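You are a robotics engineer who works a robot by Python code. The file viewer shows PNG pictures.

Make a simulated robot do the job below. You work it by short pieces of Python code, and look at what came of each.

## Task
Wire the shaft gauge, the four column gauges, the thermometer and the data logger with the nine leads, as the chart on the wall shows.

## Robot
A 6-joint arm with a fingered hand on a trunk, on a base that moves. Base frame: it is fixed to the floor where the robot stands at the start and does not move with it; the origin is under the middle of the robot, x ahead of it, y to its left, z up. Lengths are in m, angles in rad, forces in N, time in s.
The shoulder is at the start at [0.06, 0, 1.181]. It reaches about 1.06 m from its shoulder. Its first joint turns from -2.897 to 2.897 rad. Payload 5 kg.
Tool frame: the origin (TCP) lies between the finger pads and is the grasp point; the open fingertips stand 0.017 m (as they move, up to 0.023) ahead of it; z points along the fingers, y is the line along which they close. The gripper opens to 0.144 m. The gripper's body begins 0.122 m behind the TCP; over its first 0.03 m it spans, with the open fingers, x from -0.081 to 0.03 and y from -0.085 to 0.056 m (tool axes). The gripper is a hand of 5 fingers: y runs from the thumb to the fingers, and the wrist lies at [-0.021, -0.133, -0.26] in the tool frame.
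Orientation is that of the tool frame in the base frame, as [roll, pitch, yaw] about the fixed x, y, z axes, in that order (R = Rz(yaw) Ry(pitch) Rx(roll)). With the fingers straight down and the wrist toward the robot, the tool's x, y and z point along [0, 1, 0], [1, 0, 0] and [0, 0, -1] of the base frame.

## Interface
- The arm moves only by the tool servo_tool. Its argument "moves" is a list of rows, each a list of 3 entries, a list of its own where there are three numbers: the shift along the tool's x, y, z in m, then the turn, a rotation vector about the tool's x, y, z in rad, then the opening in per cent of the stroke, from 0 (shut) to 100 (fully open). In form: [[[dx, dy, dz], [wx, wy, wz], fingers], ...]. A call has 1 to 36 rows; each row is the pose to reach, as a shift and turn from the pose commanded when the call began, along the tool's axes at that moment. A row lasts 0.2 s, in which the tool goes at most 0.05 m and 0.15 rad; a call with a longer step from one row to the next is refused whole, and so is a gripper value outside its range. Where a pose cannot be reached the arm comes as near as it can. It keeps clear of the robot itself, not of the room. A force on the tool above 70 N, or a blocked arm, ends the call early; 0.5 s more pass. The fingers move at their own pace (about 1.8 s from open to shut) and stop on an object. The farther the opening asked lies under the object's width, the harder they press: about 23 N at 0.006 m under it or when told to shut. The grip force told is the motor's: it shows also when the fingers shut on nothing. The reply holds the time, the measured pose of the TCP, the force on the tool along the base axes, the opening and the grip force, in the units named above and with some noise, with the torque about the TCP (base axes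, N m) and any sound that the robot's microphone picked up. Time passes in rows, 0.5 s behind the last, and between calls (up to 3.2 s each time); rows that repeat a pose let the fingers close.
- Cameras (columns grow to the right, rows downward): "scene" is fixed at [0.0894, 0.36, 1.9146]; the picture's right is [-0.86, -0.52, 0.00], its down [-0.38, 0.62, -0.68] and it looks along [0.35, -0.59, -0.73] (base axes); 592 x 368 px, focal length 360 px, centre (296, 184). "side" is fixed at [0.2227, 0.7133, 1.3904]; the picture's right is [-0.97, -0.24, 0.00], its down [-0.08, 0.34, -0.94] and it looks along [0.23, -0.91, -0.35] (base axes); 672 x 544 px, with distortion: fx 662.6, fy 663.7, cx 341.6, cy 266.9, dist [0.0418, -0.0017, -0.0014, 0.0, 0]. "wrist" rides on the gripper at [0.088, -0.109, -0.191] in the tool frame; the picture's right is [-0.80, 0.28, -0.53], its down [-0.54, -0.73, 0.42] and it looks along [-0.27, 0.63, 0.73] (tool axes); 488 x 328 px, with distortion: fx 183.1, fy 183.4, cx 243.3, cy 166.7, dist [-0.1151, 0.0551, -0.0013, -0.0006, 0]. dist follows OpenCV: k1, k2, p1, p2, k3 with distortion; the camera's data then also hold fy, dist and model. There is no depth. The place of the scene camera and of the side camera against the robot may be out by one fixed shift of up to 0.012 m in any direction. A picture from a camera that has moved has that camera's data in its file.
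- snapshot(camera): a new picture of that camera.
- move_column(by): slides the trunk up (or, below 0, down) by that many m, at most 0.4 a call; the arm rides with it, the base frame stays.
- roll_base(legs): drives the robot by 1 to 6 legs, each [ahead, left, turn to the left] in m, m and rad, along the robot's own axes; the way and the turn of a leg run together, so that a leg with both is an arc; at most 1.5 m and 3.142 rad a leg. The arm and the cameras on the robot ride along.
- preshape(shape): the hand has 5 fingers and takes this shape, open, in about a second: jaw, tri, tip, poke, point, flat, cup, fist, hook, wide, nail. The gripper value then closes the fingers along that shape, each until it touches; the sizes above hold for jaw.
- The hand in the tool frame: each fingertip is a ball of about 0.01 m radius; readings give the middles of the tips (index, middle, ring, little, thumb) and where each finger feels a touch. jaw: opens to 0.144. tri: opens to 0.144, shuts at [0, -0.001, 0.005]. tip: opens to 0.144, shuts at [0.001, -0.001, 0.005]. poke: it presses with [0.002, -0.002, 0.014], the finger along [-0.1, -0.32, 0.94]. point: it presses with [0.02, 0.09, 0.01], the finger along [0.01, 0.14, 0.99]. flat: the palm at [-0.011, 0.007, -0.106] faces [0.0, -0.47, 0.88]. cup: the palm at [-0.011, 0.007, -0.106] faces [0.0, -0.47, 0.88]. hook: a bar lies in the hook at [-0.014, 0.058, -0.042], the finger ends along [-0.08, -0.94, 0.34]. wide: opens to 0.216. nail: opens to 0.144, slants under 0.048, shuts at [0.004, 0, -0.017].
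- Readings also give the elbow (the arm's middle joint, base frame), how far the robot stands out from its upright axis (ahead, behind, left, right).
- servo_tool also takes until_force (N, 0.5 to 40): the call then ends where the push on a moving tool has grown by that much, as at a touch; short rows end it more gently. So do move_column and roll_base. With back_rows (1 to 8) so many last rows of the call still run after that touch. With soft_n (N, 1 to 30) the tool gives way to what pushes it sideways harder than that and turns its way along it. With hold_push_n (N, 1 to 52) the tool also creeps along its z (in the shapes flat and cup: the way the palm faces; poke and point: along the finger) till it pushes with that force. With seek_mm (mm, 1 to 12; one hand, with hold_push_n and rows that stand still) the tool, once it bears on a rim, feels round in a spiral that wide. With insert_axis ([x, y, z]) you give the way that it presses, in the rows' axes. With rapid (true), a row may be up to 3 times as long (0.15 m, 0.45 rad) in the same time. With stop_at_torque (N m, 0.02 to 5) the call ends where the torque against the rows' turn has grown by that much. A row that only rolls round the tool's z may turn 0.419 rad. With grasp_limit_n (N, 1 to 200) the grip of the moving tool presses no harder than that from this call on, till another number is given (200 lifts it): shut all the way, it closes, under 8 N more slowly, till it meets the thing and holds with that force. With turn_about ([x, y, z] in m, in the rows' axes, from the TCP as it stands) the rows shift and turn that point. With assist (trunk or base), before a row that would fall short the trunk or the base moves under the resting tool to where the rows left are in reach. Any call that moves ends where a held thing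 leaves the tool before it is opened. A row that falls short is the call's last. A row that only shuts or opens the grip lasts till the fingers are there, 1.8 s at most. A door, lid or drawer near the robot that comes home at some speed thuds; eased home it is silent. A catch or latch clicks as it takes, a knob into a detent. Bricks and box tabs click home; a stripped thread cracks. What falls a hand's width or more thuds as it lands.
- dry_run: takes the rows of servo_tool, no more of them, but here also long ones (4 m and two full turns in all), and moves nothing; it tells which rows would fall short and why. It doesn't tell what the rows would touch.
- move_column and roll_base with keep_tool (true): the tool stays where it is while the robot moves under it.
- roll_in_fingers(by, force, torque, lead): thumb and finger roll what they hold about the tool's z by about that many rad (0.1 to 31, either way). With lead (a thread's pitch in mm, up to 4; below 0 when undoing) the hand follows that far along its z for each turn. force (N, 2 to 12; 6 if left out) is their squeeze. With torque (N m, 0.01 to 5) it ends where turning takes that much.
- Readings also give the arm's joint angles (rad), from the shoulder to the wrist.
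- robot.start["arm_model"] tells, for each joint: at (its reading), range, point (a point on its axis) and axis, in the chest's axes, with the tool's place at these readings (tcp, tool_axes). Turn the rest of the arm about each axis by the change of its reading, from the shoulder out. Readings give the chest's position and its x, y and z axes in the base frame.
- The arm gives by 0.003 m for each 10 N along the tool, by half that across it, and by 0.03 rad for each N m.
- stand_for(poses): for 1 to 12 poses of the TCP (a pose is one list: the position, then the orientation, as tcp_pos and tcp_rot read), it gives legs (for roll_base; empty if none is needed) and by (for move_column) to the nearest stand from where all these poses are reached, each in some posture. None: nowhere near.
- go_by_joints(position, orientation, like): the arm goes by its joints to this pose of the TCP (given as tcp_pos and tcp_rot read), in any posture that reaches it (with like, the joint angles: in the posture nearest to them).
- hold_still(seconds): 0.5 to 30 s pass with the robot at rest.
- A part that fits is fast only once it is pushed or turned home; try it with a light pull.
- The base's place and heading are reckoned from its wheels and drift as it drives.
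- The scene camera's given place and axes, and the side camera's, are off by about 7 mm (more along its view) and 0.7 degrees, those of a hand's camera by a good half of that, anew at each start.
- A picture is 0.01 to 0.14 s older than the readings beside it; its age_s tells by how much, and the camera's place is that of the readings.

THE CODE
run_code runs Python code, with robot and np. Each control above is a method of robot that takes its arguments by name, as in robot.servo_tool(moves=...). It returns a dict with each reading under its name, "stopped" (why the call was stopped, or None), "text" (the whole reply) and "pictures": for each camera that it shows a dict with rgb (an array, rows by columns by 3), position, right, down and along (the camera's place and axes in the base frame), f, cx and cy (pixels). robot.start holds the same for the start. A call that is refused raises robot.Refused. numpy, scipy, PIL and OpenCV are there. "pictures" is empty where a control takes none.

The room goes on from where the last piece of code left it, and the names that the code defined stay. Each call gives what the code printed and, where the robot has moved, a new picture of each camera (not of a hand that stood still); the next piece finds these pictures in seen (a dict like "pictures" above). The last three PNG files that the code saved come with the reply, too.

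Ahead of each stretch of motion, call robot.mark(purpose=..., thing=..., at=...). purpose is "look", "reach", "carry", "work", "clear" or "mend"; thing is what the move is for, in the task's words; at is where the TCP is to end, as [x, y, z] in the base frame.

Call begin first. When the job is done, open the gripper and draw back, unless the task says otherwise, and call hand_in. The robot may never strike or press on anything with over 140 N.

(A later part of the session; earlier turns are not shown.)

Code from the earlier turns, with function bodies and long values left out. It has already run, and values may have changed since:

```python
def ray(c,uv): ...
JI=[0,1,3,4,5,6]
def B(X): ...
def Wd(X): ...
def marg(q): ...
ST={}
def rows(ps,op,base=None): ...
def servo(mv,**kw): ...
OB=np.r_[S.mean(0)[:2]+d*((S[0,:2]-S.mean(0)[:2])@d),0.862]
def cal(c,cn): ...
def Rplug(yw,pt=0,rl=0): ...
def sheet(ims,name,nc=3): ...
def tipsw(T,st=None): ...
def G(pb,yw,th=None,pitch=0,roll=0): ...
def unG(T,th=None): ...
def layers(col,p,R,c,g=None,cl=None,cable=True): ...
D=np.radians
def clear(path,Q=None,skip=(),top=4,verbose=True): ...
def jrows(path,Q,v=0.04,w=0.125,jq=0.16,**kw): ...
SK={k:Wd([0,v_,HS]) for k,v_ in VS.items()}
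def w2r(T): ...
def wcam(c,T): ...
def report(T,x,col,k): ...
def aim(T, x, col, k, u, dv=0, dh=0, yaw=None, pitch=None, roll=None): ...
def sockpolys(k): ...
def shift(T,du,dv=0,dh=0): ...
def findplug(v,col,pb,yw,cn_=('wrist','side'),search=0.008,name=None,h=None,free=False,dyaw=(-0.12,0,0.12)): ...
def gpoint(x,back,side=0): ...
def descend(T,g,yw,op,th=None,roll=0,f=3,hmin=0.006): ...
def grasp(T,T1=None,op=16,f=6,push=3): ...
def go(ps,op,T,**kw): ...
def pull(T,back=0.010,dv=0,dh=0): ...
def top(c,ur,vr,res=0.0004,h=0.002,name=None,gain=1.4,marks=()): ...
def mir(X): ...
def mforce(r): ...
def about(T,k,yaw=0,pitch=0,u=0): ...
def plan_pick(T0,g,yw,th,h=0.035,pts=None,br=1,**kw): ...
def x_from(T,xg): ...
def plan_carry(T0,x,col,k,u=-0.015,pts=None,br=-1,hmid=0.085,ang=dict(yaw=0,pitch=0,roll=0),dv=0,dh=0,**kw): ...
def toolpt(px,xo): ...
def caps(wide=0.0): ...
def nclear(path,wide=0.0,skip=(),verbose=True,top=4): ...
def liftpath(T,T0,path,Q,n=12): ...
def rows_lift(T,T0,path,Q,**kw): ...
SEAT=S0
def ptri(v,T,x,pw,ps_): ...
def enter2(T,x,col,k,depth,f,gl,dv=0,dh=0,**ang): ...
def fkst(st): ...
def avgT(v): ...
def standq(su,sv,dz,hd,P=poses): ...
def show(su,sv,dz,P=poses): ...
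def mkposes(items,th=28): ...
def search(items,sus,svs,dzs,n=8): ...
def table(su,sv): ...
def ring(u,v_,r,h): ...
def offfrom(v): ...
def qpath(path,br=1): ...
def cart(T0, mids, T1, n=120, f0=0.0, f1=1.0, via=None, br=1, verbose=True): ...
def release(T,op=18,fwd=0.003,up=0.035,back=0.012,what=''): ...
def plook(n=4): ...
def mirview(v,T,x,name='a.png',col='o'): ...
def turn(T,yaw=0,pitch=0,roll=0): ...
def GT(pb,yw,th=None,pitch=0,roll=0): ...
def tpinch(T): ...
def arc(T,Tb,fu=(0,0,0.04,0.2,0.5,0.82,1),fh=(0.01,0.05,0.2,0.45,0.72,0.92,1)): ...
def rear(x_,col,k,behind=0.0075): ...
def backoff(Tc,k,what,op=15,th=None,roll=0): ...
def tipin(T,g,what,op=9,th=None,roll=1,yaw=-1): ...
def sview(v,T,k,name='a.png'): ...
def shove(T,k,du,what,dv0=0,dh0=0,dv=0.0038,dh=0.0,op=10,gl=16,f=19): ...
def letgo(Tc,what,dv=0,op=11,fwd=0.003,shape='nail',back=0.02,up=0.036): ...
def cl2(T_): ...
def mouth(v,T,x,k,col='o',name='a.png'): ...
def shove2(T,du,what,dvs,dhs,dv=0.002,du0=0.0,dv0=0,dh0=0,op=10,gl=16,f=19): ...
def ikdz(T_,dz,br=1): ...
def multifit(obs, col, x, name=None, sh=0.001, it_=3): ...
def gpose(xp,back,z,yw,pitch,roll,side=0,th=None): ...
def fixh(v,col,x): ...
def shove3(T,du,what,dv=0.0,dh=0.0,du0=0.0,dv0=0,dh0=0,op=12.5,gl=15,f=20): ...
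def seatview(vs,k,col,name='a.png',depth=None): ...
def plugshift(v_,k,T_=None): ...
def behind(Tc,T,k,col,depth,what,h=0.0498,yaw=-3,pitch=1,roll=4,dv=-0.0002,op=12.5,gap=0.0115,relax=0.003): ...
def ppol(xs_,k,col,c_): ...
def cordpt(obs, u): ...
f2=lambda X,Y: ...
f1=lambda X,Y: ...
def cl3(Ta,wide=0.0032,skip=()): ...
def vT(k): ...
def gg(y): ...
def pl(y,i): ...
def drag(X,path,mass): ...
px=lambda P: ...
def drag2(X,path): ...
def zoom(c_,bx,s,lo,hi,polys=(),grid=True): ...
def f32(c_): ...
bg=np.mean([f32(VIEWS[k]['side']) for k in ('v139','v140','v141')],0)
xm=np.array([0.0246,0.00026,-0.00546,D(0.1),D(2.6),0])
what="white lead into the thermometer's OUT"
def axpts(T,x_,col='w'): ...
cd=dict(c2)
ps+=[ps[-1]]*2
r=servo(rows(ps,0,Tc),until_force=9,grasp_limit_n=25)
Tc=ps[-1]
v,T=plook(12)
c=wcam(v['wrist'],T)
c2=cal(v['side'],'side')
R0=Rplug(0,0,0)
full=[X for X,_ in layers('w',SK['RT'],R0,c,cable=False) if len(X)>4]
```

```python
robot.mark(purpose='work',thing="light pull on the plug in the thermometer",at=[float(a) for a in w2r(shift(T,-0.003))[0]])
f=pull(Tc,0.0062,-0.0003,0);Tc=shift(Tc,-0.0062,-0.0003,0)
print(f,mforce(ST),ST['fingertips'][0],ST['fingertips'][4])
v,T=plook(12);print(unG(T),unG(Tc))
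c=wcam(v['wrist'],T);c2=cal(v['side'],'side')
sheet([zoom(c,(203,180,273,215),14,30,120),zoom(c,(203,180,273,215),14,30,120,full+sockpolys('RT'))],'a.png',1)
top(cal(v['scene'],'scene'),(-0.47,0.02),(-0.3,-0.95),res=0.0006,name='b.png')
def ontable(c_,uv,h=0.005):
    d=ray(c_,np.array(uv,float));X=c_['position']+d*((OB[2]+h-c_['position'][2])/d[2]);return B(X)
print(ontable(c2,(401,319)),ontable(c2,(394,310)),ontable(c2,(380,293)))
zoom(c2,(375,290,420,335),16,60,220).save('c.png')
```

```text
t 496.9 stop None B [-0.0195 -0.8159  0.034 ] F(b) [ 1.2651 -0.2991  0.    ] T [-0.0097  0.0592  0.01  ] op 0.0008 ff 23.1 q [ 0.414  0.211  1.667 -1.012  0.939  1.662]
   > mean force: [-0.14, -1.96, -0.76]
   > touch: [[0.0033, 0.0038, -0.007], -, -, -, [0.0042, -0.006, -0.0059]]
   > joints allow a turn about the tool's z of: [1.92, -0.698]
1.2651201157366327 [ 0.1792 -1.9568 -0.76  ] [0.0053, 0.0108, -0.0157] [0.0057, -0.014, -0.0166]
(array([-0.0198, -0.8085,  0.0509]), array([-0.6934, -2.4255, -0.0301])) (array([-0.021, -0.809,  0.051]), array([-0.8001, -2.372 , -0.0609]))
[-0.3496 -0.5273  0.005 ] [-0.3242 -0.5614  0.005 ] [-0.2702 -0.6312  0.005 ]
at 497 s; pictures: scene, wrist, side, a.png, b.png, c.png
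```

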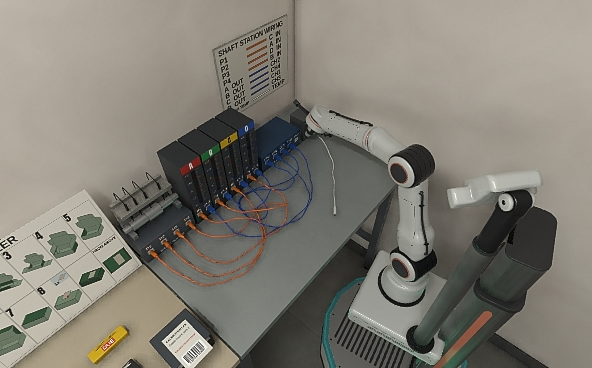

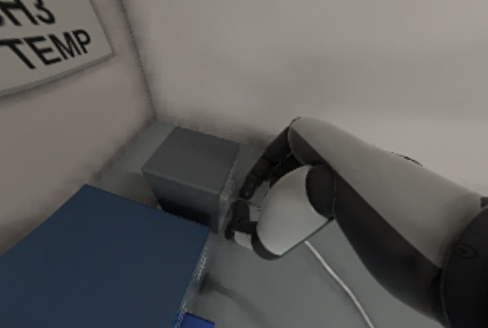

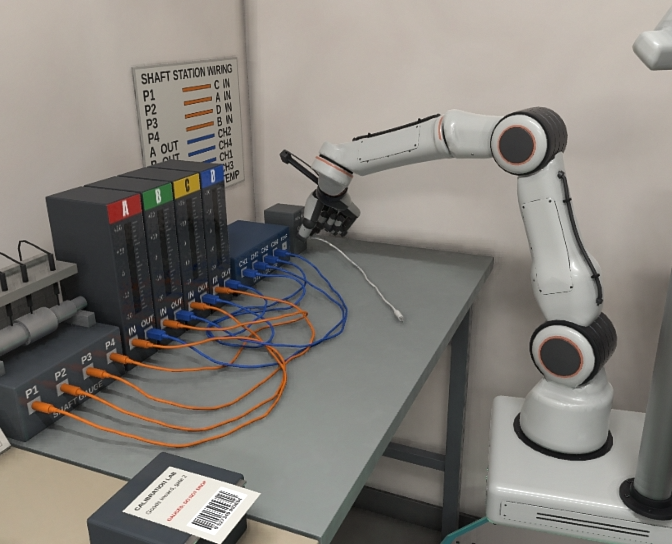

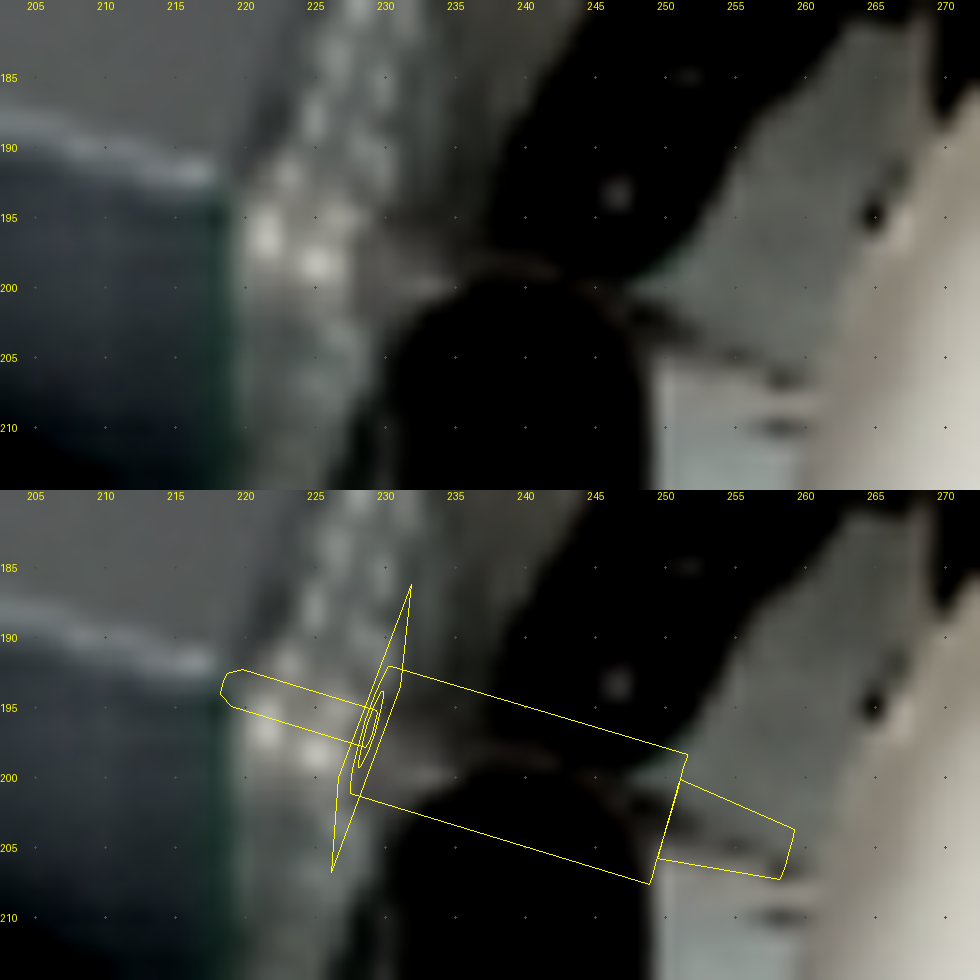

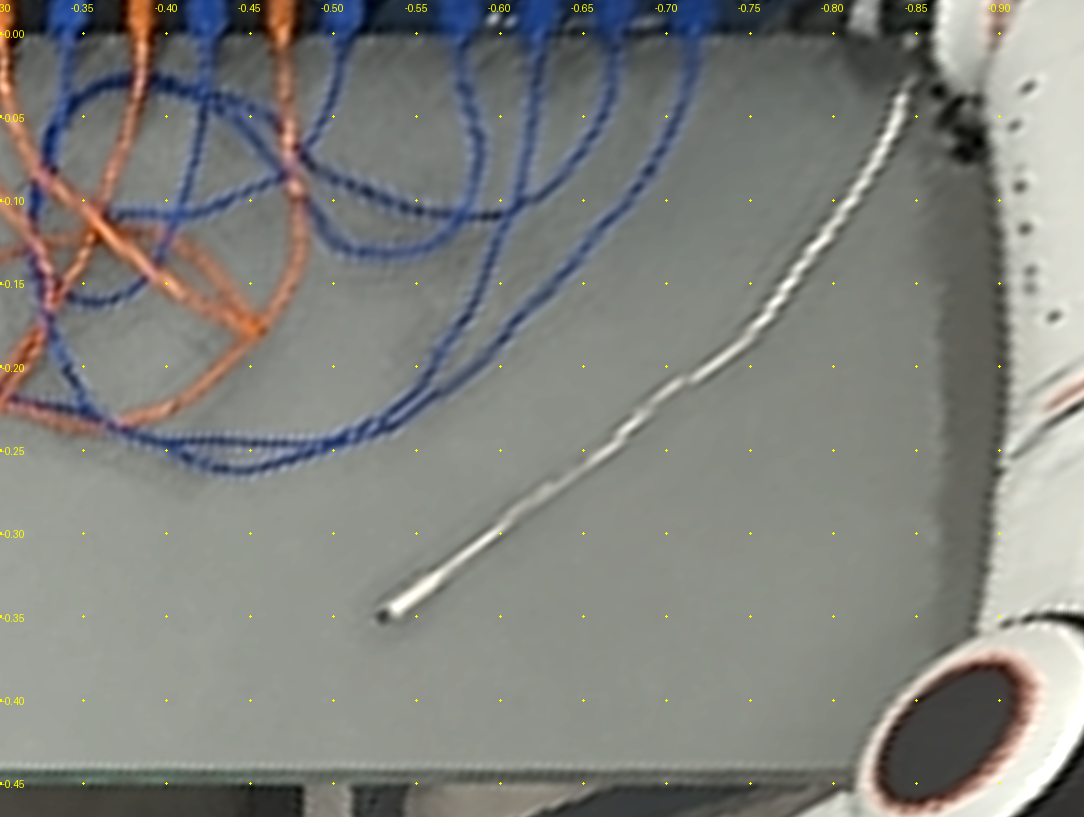

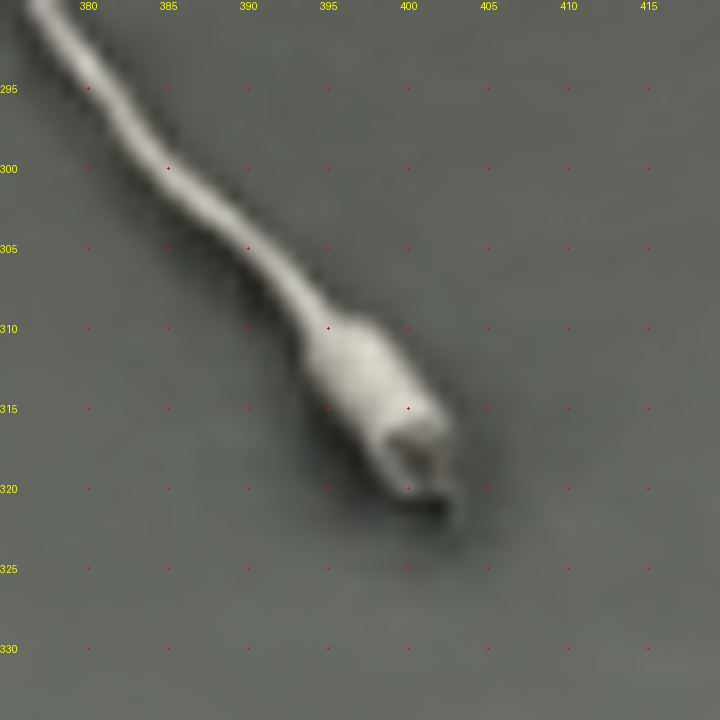

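```python
ps=[shift(Tc,-0.0015,-0.0005,0),shift(Tc,-0.0027,-0.0008,0)];ps+=[ps[-1]]*2
r=servo(rows(ps,0,Tc));Tc=ps[-1];print(mforce(r),r['fingertips'][0],r['fingertips'][4])
v,T=plook(12);print(unG(T),unG(Tc))
c=wcam(v['wrist'],T);c2=cal(v['side'],'side')
sheet([zoom(c,(203,180,273,215),14,30,120),zoom(c,(203,180,273,215),14,30,120,full+sockpolys('RT'))],'a.png',1)
xL=findplug(v,'w',(-0.347,-0.532),D(126),cn_=('side',),search=0.004,name='b.png')
xL2=findplug(v,'w',(-0.347,-0.535),D(126),cn_=('scene',),search=0.004,name='c.png')
```

```text
t 498.0 stop None B [-0.0223 -0.8166  0.0349] F(b) [ 5.0458 -0.4895  0.    ] T [0.0183 0.0739 0.05  ] op 0.0009 ff 22.9 q [ 0.414  0.209  1.669 -1.011  0.941  1.656]
   > mean force: [4.87, -1.07, -0.57]
   > touch: [[0.0042, 0.0037, -0.0071], -, -, -, [0.0036, -0.0065, -0.006]]
   > joints allow a turn about the tool's z of: [2.793, -0.698]
[ 4.979  -0.2674 -0.57  ] [0.0056, 0.0116, -0.0152] [0.0068, -0.0137, -0.0172]
(array([-0.0222, -0.8098,  0.0516]), array([-0.7105, -2.6164, -0.1665])) (array([-0.0237, -0.8098,  0.051 ]), array([-0.8001, -2.372 , -0.0609]))
plug front [-0.3488 -0.5267  0.005 ] yaw,pitch,roll [123.2   0.    0. ] cost 118 n [243]
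plug front [-0.3476 -0.534   0.005 ] yaw,pitch,roll [127.7   0.    0. ] cost 71 n [159]
at 498 s; pictures: scene, wrist, side, a.png, b.png, c.png
```

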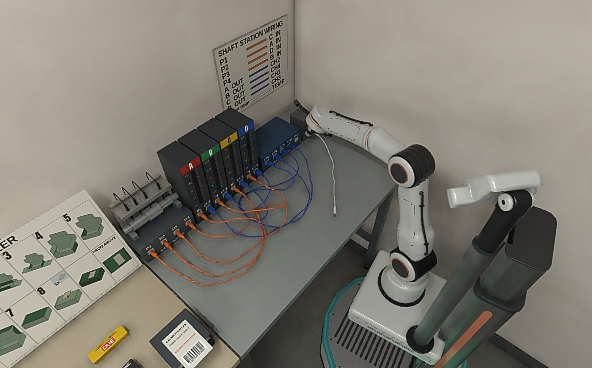

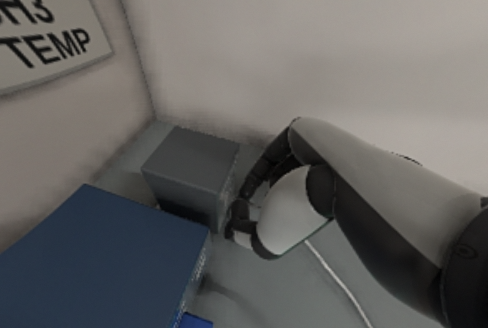

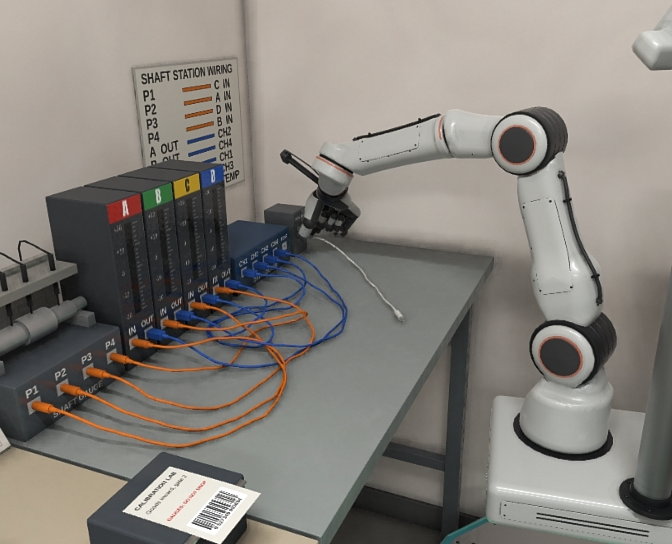

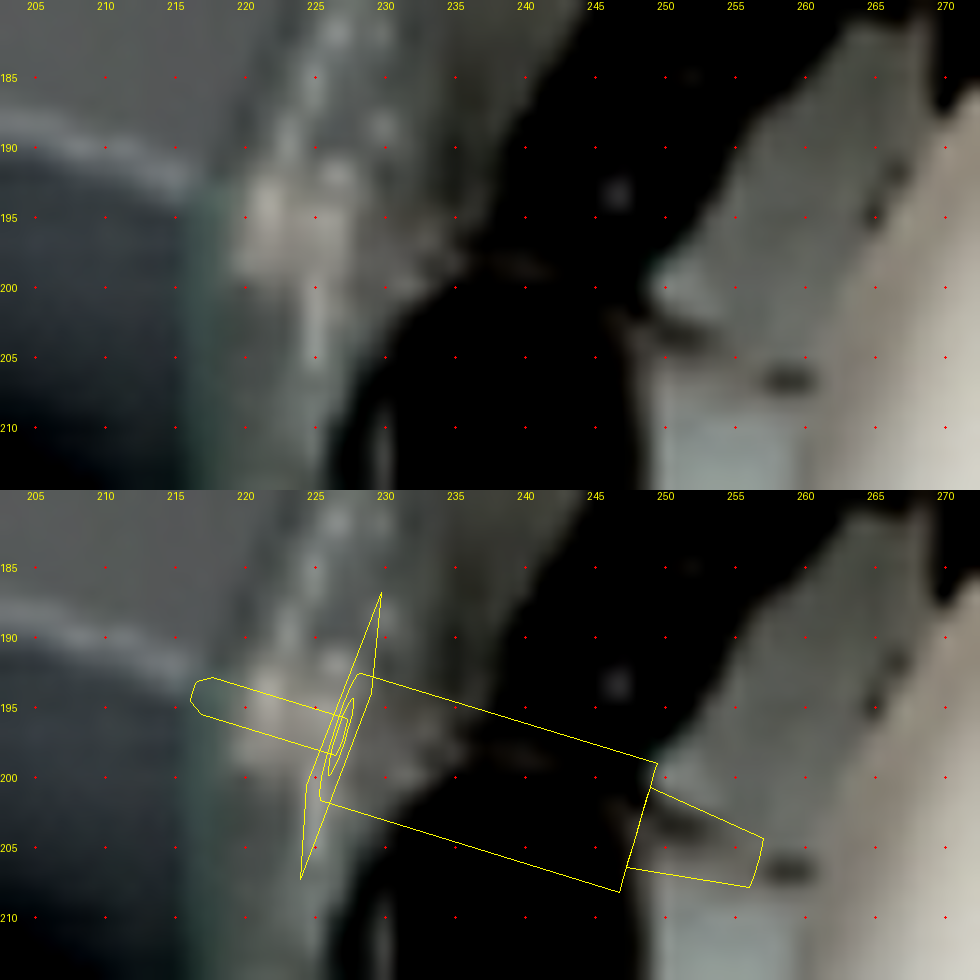

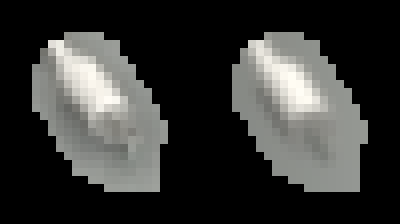

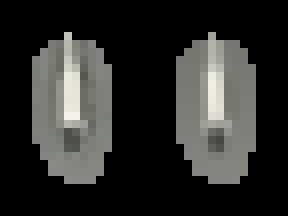

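```python
SEAT['RT']='w'
xg=np.array([-0.347,-0.531,D(125.5),0.005,0,0]);g_=gpoint(xg,0.0245);print(g_)
Tp=G([*g_,0.033],D(122.5),None,0,0)
for br in (1,-1):
    for h in (0.033,0.009):
        q=ikdz(G([*g_,h],D(122.5)),0,br);print(br,h,q[JI].round(2),round(marg(q),2))
T0=shift(Tc,-0.008,0,0.02)
for mids,f0,f1 in (([(-0.09,-0.79,0.095),(-0.2,-0.69,0.1),(-0.30,-0.585,0.07)],0.1,0.98),([(-0.09,-0.79,0.095),(-0.2,-0.69,0.1),(-0.30,-0.585,0.07)],0.05,0.7),([(-0.09,-0.79,0.085),(-0.2,-0.69,0.07),(-0.30,-0.585,0.055)],0.1,0.8)):
    path,Q=cart(T0,mids,Tp,f0=f0,f1=f1)
    print(Q[::10][:,JI].round(2),len(jrows(path,Q)))
```

```text
[-0.3328 -0.5509]
1 0.033 [ 0.77 -0.24  2.21  0.28  1.71 -1.76] 0.35
1 0.009 [ 0.77 -0.21  2.25  0.31  1.65 -1.78] 0.31
-1 0.033 [ 0.77 -0.24  2.21 -1.82 -1.71  2.43] 0.35
-1 0.009 [ 0.77 -0.21  2.25 -1.84 -1.65  2.36] 0.31
clear [(('thumb', 'thermo'), 0.021, 0), (('idx', 'thermo'), 0.022, 0), (('ip', 'logger'), 0.022, 0), (('dip', 'thermo'), 0.026, 0), (('lit', 'table'), 0.027, 119)]
plug clear mm [(('idx', 'RT'), 14.3, 0), (('thumb', 'RT'), 15.0, 0), (('idx2', 'RT'), 32.8, 0), (('mid', 'RT'), 40.6, 0)]
qmin [ 0.42 -0.36  1.67 -0.99  0.64 -1.76] qmax [0.87 0.17 2.21 0.47 1.73 1.61]
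[[ 0.43  0.17  1.67 -0.99  0.96  1.61]
 [ 0.43  0.07  1.75 -0.98  0.98  1.58]
 [ 0.46 -0.05  1.86 -0.87  0.87  1.45]
 [ 0.52 -0.17  1.98 -0.65  0.73  1.19]
 [ 0.59 -0.27  2.06 -0.29  0.65  0.74]
 [ 0.68 -0.33  2.12  0.12  0.69  0.15]
 [ 0.77 -0.36  2.14  0.38  0.86 -0.37]
 [ 0.84 -0.34  2.14  0.47  1.09 -0.77]
 [ 0.87 -0.32  2.13  0.46  1.31 -1.08]
 [ 0.87 -0.28  2.13  0.41  1.49 -1.32]
 [ 0.84 -0.26  2.13  0.34  1.63 -1.52]
 [ 0.8  -0.24  2.16  0.29  1.71 -1.67]] 27
clear [(('thumb', 'thermo'), 0.021, 0), (('idx', 'thermo'), 0.022, 0), (('ip', 'logger'), 0.022, 0), (('dip', 'thermo'), 0.026, 0), (('lit', 'table'), 0.027, 119)]
plug clear mm [(('idx', 'RT'), 14.3, 0), (('thumb', 'RT'), 15.0, 0), (('idx2', 'RT'), 32.8, 0), (('mid', 'RT'), 40.6, 0)]
qmin [ 0.43 -0.24  1.67 -0.99  0.62 -1.77] qmax [0.89 0.17 2.21 0.49 1.89 1.61]
[[ 0.43  0.17  1.67 -0.99  0.96  1.61]
 [ 0.45  0.05  1.77 -0.91  0.9   1.51]
 [ 0.55 -0.08  1.89 -0.6   0.7   1.13]
 [ 0.67 -0.15  1.97 -0.04  0.63  0.41]
 [ 0.79 -0.17  1.98  0.39  0.82 -0.35]
 [ 0.87 -0.12  1.93  0.49  1.13 -0.86]
 [ 0.89 -0.05  1.86  0.42  1.43 -1.22]
 [ 0.88  0.01  1.81  0.31  1.69 -1.51]
 [ 0.84  0.03  1.8   0.2   1.86 -1.72]
 [ 0.81 -0.03  1.89  0.19  1.86 -1.76]
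 [ 0.8  -0.12  2.    0.21  1.82 -1.76]
 [ 0.78 -0.19  2.11  0.24  1.77 -1.75]] 29
clear [(('thumb', 'thermo'), 0.021, 0), (('idx', 'thermo'), 0.022, 0), (('ip', 'logger'), 0.022, 0), (('dip', 'thermo'), 0.026, 0), (('lit', 'table'), 0.027, 119)]
plug clear mm [(('idx', 'RT'), 14.3, 0), (('thumb', 'RT'), 15.0, 0), (('idx2', 'RT'), 32.8, 0), (('mid', 'RT'), 40.6, 0)]
qmin [ 0.42 -0.24  1.67 -0.99  0.58 -1.77] qmax [0.89 0.17 2.21 0.54 1.8  1.61]
[[ 0.43  0.17  1.67 -0.99  0.96  1.61]
 [ 0.42  0.07  1.76 -0.99  0.97  1.6 ]
 [ 0.47 -0.05  1.89 -0.84  0.82  1.44]
 [ 0.56 -0.17  2.01 -0.49  0.63  1.02]
 [ 0.68 -0.23  2.08  0.08  0.6   0.26]
 [ 0.79 -0.23  2.1   0.46  0.79 -0.45]
 [ 0.86 -0.18  2.07  0.54  1.08 -0.92]
 [ 0.89 -0.12  2.01  0.48  1.36 -1.26]
 [ 0.87 -0.07  1.97  0.37  1.58 -1.51]
 [ 0.83 -0.05  1.95  0.27  1.74 -1.7 ]
 [ 0.8  -0.09  2.01  0.23  1.79 -1.77]
 [ 0.79 -0.17  2.12  0.25  1.75 -1.76]] 29
at 498 s; pictures: none, as the robot has not moved
```

```python
Tr=shift(Tc,0.0025,0,0)
T0=shift(Tr,-0.008,0,0.02)
path,Q=cart(T0,[(-0.09,-0.79,0.095),(-0.2,-0.69,0.1),(-0.30,-0.585,0.07)],Tp,f0=0.08,f1=0.92)
ps=[shift(Tr,-0.0005,0,0.003),shift(Tr,-0.003,0,0.01),T0]+jrows(path,Q,r0=1,jq=0.2)
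mv=rows(ps,[13.5]*len(ps),Tr);tx=robot.dry_run(moves=rows(ps,13.5,Tc))['text'];print(len(mv),tx);assert tx.startswith('every')
robot.mark(purpose='clear',thing="plug in the thermometer",at=[float(a) for a in w2r(Tr)[0]])
r=servo(rows([Tr],11,Tc))
robot.mark(purpose='reach',thing="free plug of the white lead",at=[float(a) for a in w2r(G([*g_,0.010],D(122.5)))[0]])
r=servo(mv)
v,T=plook(6);print(unG(T))
xg=findplug(v,'w',xg[:2],xg[2],cn_=('wrist',),search=0.004,name='a.png')
print(gpoint(xg,0.0245))
zoom(wcam(v['wrist'],T),(195,170,275,235),12,20,160).save('b.png')
c2=cal(v['side'],'side')
sheet([zoom(c2,(270,205,340,265),11,20,200,grid=False),zoom(c2,(270,205,340,265),11,20,200,[X for X,_ in layers('w',SK['RT'],R0,c2,cable=False) if len(X)>4],grid=False)],'c.png',2)
```

```text
clear [(('thumb', 'thermo'), 0.018, 0), (('idx', 'thermo'), 0.019, 0), (('ip', 'logger'), 0.02, 0), (('dip', 'thermo'), 0.023, 0), (('ip', 'thermo'), 0.026, 0)]
plug clear mm [(('idx', 'RT'), 14.2, 0), (('thumb', 'RT'), 14.8, 0), (('idx2', 'RT'), 32.6, 0), (('mid', 'RT'), 40.0, 0)]
qmin [ 0.42 -0.3   1.66 -0.99  0.63 -1.76] qmax [0.88 0.18 2.21 0.48 1.77 1.61]
27 every row is in reach
fingertips at the last pose, as now bent (base frame): [[0.407, -0.442, 0.895], [0.414, -0.492, 0.945], [0.421, -0.517, 0.942], [0.426, -0.535, 0.94], [0.384, -0.451, 0.898]]
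t 498.7 stop None B [-0.0213 -0.8174  0.0348] F(b) [-0.377   0.4448 -0.1   ] T [-0.0131  0.0181  0.01  ] op 0.0035 ff 0.1 q [ 0.414  0.213  1.663 -1.011  0.944  1.656]
   > joints allow a turn about the tool's z of: [1.92, -0.698]
t 505.1 stop None B [-0.3373 -0.5507  0.0166] F(b) [0.4934 0.081  0.    ] T [ 0.0296  0.0049 -0.01  ] op 0.0198 ff 0.0 q [ 0.763 -0.23   2.21   0.278  1.709 -1.747]
   > joints allow a turn about the tool's z of: [0.524, -0.873]
(array([-0.3332, -0.5524,  0.0333]), array([122.6255,   0.2246,   0.2201]))
plug front [-0.3471 -0.5343  0.005 ] yaw,pitch,roll [116.   0.   0.] cost 255 n [302]
[-0.3364 -0.5563]
at 505 s; pictures: scene, wrist, side, a.png, b.png, c.png
```

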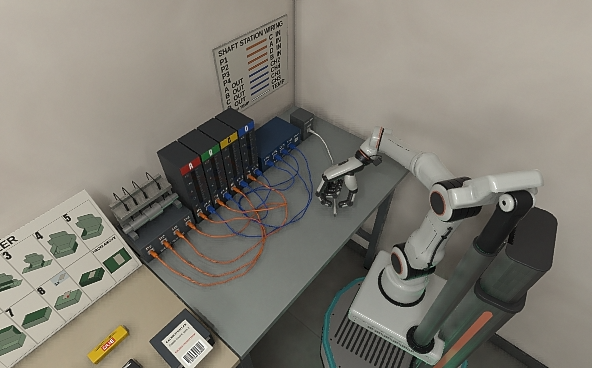

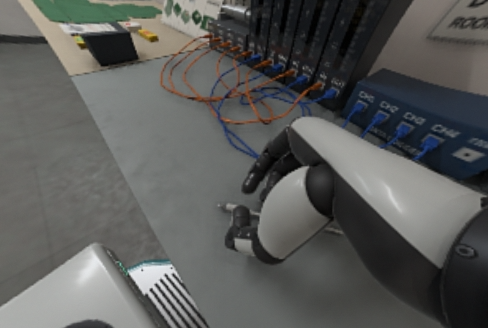

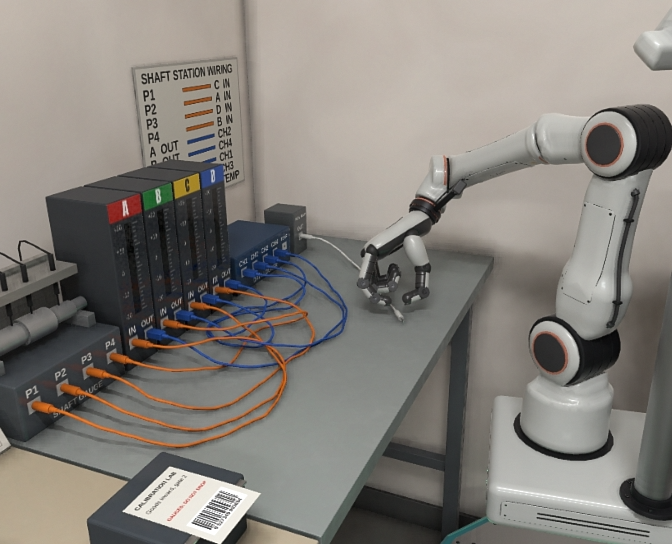

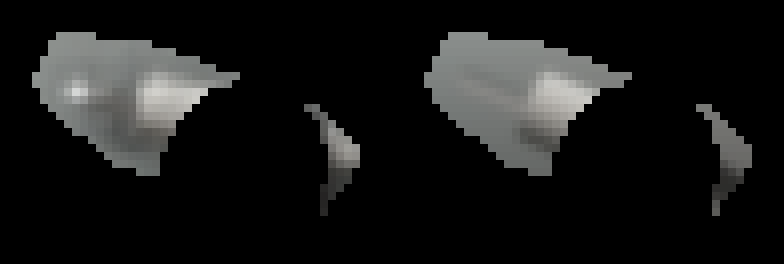

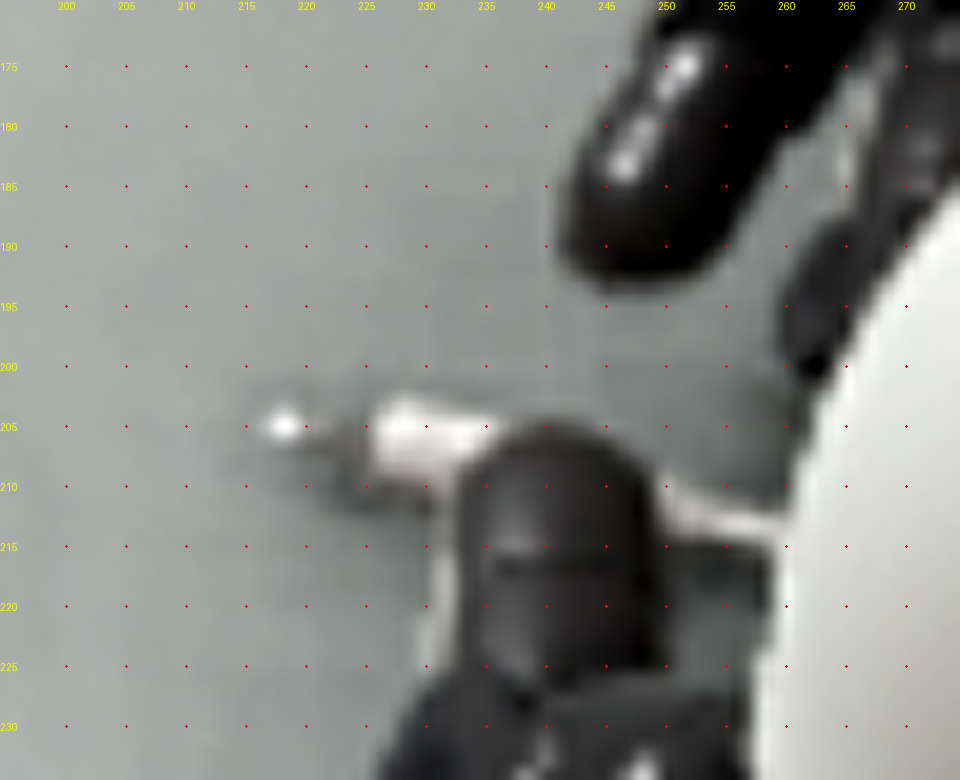

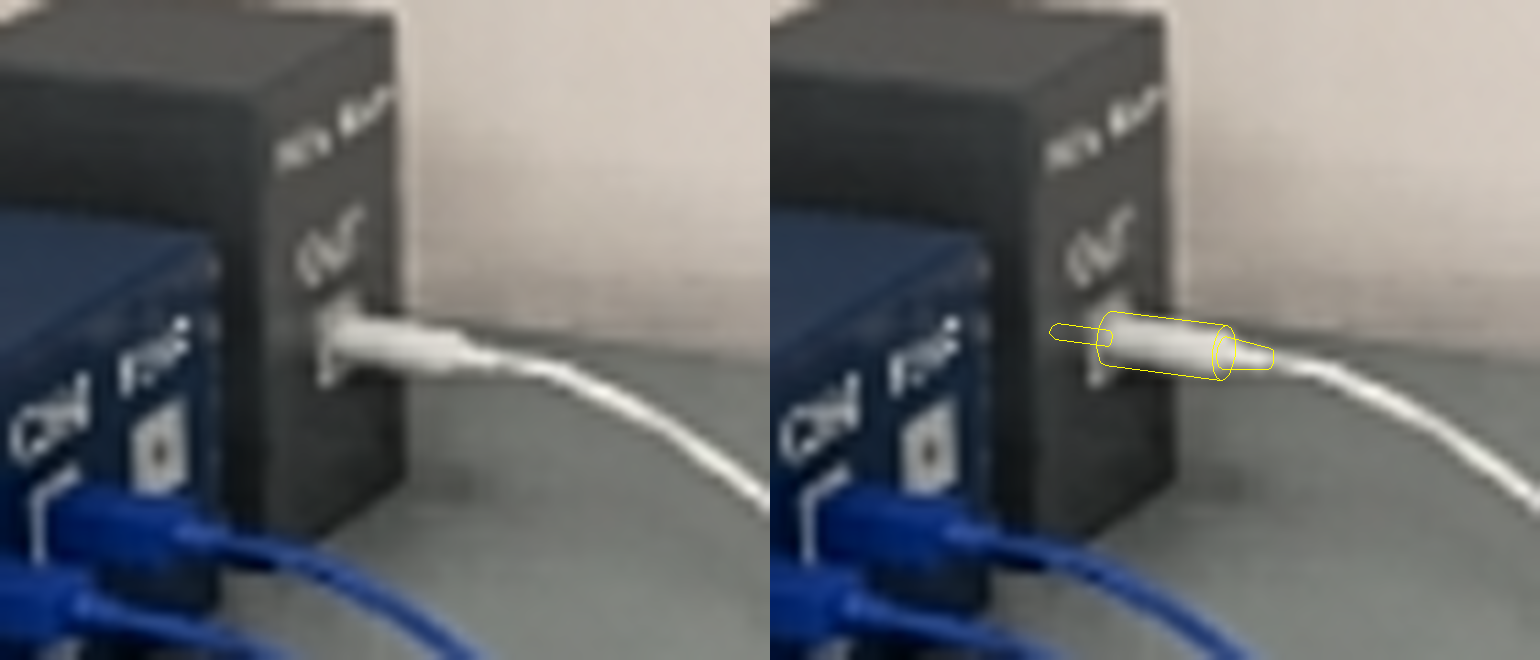

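```python
c=wcam(v['wrist'],T)
pa=ontable(c,(218,205.1));pb=ontable(c,(226,206.7));pc=ontable(c,(253,212.4),0.004)
print(pa,pb,pc,np.degrees(np.arctan2(*(pa-pc)[[1,0]])))
yw=np.arctan2(*(pa-pc)[[1,0]]);xg=np.array([pb[0],pb[1],yw,0.005,0,0]);print(gpoint(xg,0.0245),unG(T)[0])
xs_=findplug(v,'w',xg[:2],xg[2],cn_=('side',),search=0,name='a.png')
zoom(c2,(355,260,435,335),12,20,200,[t[None] for t in tipsw(T,v['st'])[[0,4]]]+[Wd([*gpoint(xg,b),0.005])[None] for b in (-0.014,0,0.028)]).save('b.png')
```

```text
[-0.3544 -0.5254  0.005 ] [-0.3474 -0.5341  0.005 ] [-0.3244 -0.5633  0.004 ] 128.37669635466372
[-0.3322 -0.5533] [-0.3332 -0.5524  0.0333]
plug front [-0.3492 -0.5262  0.005 ] yaw,pitch,roll [122.9   0.    0. ] cost 137 n [246]
at 505 s; pictures: a.png, b.png
```

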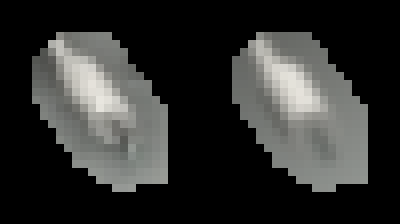

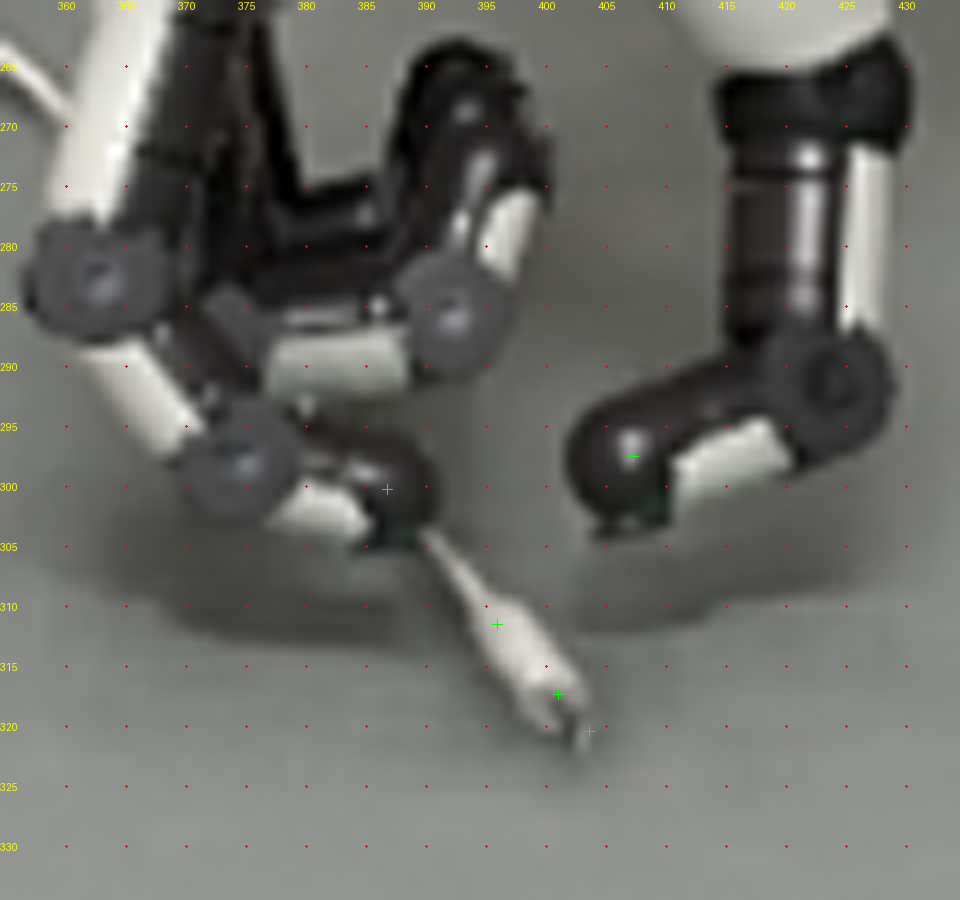

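```python
xg[2]=D(126.5);g_=gpoint(xg,0.0245)
r=descend(T,g_,D(123.3),13.5,roll=0,f=3)
v,T=plook(8);print(unG(T))
c=wcam(v['wrist'],T)
xg2=findplug(v,'w',xg[:2],xg[2],cn_=('wrist',),search=0,name='a.png')
print(gpoint(xg2,0.0245),(x_from(T,xg2)[:3]*1000).round(1),np.degrees(x_from(T,xg2)[3:]).round(1),r['fingertips'][0],r['fingertips'][4])
zoom(c,(195,170,275,235),12,10,130,[Wd([*gpoint(xg,b),0.005])[None] for b in (-0.014,0,0.028,0.04)]).save('b.png')
```

```text
t 507.6 stop stopped in row 9: the force on the tool changed by as much as was asked; the commanded pose now lies on the row's line, as far along as the tool got B [-0.3377 -0.5516 -0.0072] F(b) [1.003  0.0632 0.6   ] T [ 0.0032 -0.0197 -0.03  ] op 0.0193 ff 0.1 q [ 0.764 -0.202  2.241  0.304  1.658 -1.775]
   > touch: [[-0.0029, 0.0137, -0.0065], -, -, -, -]
   > joints allow a turn about the tool's z of: [0.524, -0.873]
   > stopped in row 9: the force on the tool changed by as much as was asked; the commanded pose now lies on the row's line, as far along as the tool got
(array([-0.3332, -0.553 ,  0.0104]), array([123.0883,   0.1004,   0.1388]))
plug front [-0.3475 -0.5332  0.005 ] yaw,pitch,roll [127.3   0.    0. ] cost 513 n [603]
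[-0.3327 -0.5527] [24.4  1.2 -5.5] [ 4.2 -0.1 -0.1] [0.0042, 0.0199, -0.0158] [0.0037, -0.0206, -0.0181]
at 508 s; pictures: scene, wrist, side, a.png, b.png
```

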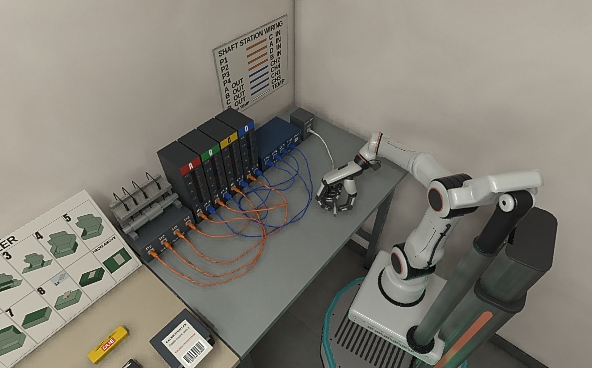

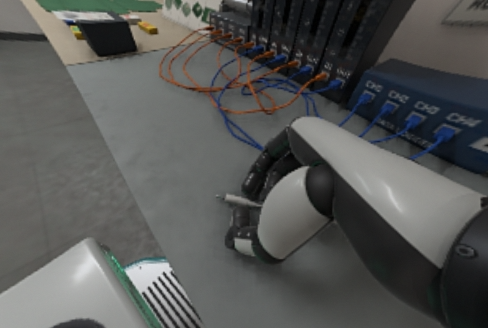

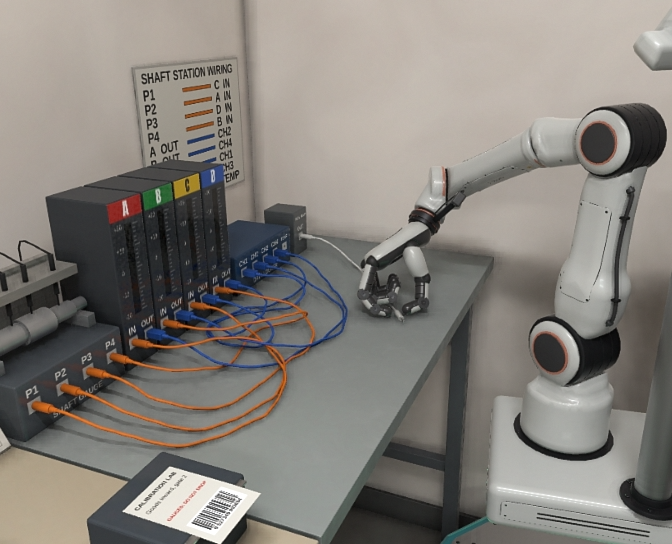

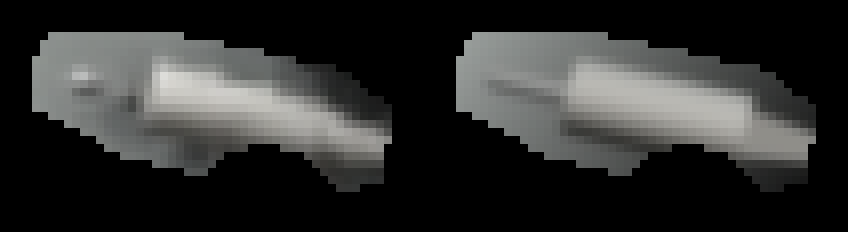

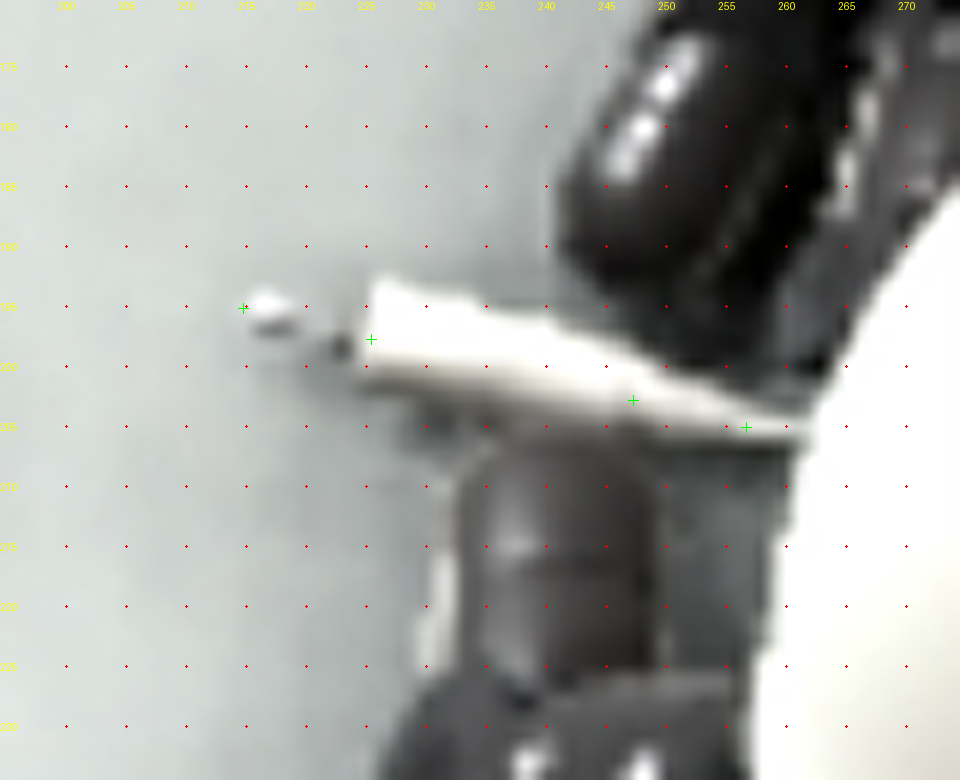

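```python
xg=xg2
g_=gpoint(xg,0.0246);ub,e_=unG(T)
T1=G([g_[0],g_[1],ub[2]],D(123.6),None,0,0)
r=grasp(T,T1,op=13.5,f=4)
v,T=plook(8);print(unG(T))
x0=x_from(T,xg);print((x0[:3]*1000).round(1),np.degrees(x0[3:]).round(1))
c=wcam(v['wrist'],T);c2=cal(v['side'],'side')
zoom(c,(195,170,275,235),12,10,130,axpts(T,x0)).save('b.png')
zoom(c2,(365,280,435,335),14,20,200,axpts(T,x0)).save('c.png')
xn=np.array([0.0246,0.0012,-0.0056,D(2),D(2.5),0])
for rl in (0,5,8,11):
    out=[]
    for u in (0,0.008,0.014,0.021):
        Ta=aim(T,xn,'w','TEMP',u,yaw=0,pitch=0,roll=rl);out.append(cl3(shift(Ta,0,0,0.001 if u>0.004 else 0),-0.001)[:2])
    print(rl,unG(Ta)[0].round(4),unG(Ta)[1].round(1),out,[(k,round(d,3)) for k,(d,i) in clear([Ta],verbose=False,top=3)])
```

```text
t 509.1 stop None B [-0.3368 -0.5521 -0.0076] F(b) [-0.3623 -0.2621  1.7   ] T [-0.0443  0.0231 -0.01  ] op 0.0048 ff 2.5 q [ 0.759 -0.202  2.239  0.302  1.655 -1.78 ]
   > mean force: [-0.47, -0.3, 2.23]
   > touch: [[0.0031, 0.0038, -0.0128], -, -, -, [0.0002, -0.0068, -0.0136]]
   > joints allow a turn about the tool's z of: [0.524, -0.873]
[0.0055, 0.0114, -0.0158] [0.0041, -0.0147, -0.0189]
(array([-0.3322, -0.5533,  0.0095]), array([123.6021,  -0.3122,   0.1269]))
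[25.2  1.7 -4.4] [ 3.7  0.3 -0.1]
0 [-0.0174 -0.7258  0.0507] [-2.  -2.5 -0.1] [[35.4, 0.7], [33.7, -1.6], [32.6, -2.6], [32.3, -2.6]] [(('thumb', 'logger'), 0.006), (('ip', 'logger'), 0.006), (('idx', 'logger'), 0.008)]
5 [-0.0174 -0.7264  0.0506] [-1.8 -2.7  4.9] [[30.4, 4.6], [29.4, 1.3], [27.9, 0.6], [27.3, 0.6]] [(('thumb', 'logger'), 0.006), (('ip', 'logger'), 0.006), (('idx', 'logger'), 0.008)]
8 [-0.0174 -0.7268  0.0506] [-1.6 -2.8  7.9] [[27.2, 6.5], [26.7, 3.1], [25.0, 2.5], [24.1, 2.5]] [(('thumb', 'logger'), 0.006), (('ip', 'logger'), 0.006), (('idx', 'logger'), 0.008)]
11 [-0.0174 -0.7271  0.0505] [-1.5 -2.8 10.9] [[23.8, 7.9], [24.0, 4.9], [21.9, 4.4], [20.7, 4.4]] [(('thumb', 'logger'), 0.006), (('ip', 'logger'), 0.006), (('idx', 'logger'), 0.008)]
at 509 s; pictures: scene, wrist, side, b.png, c.png
```

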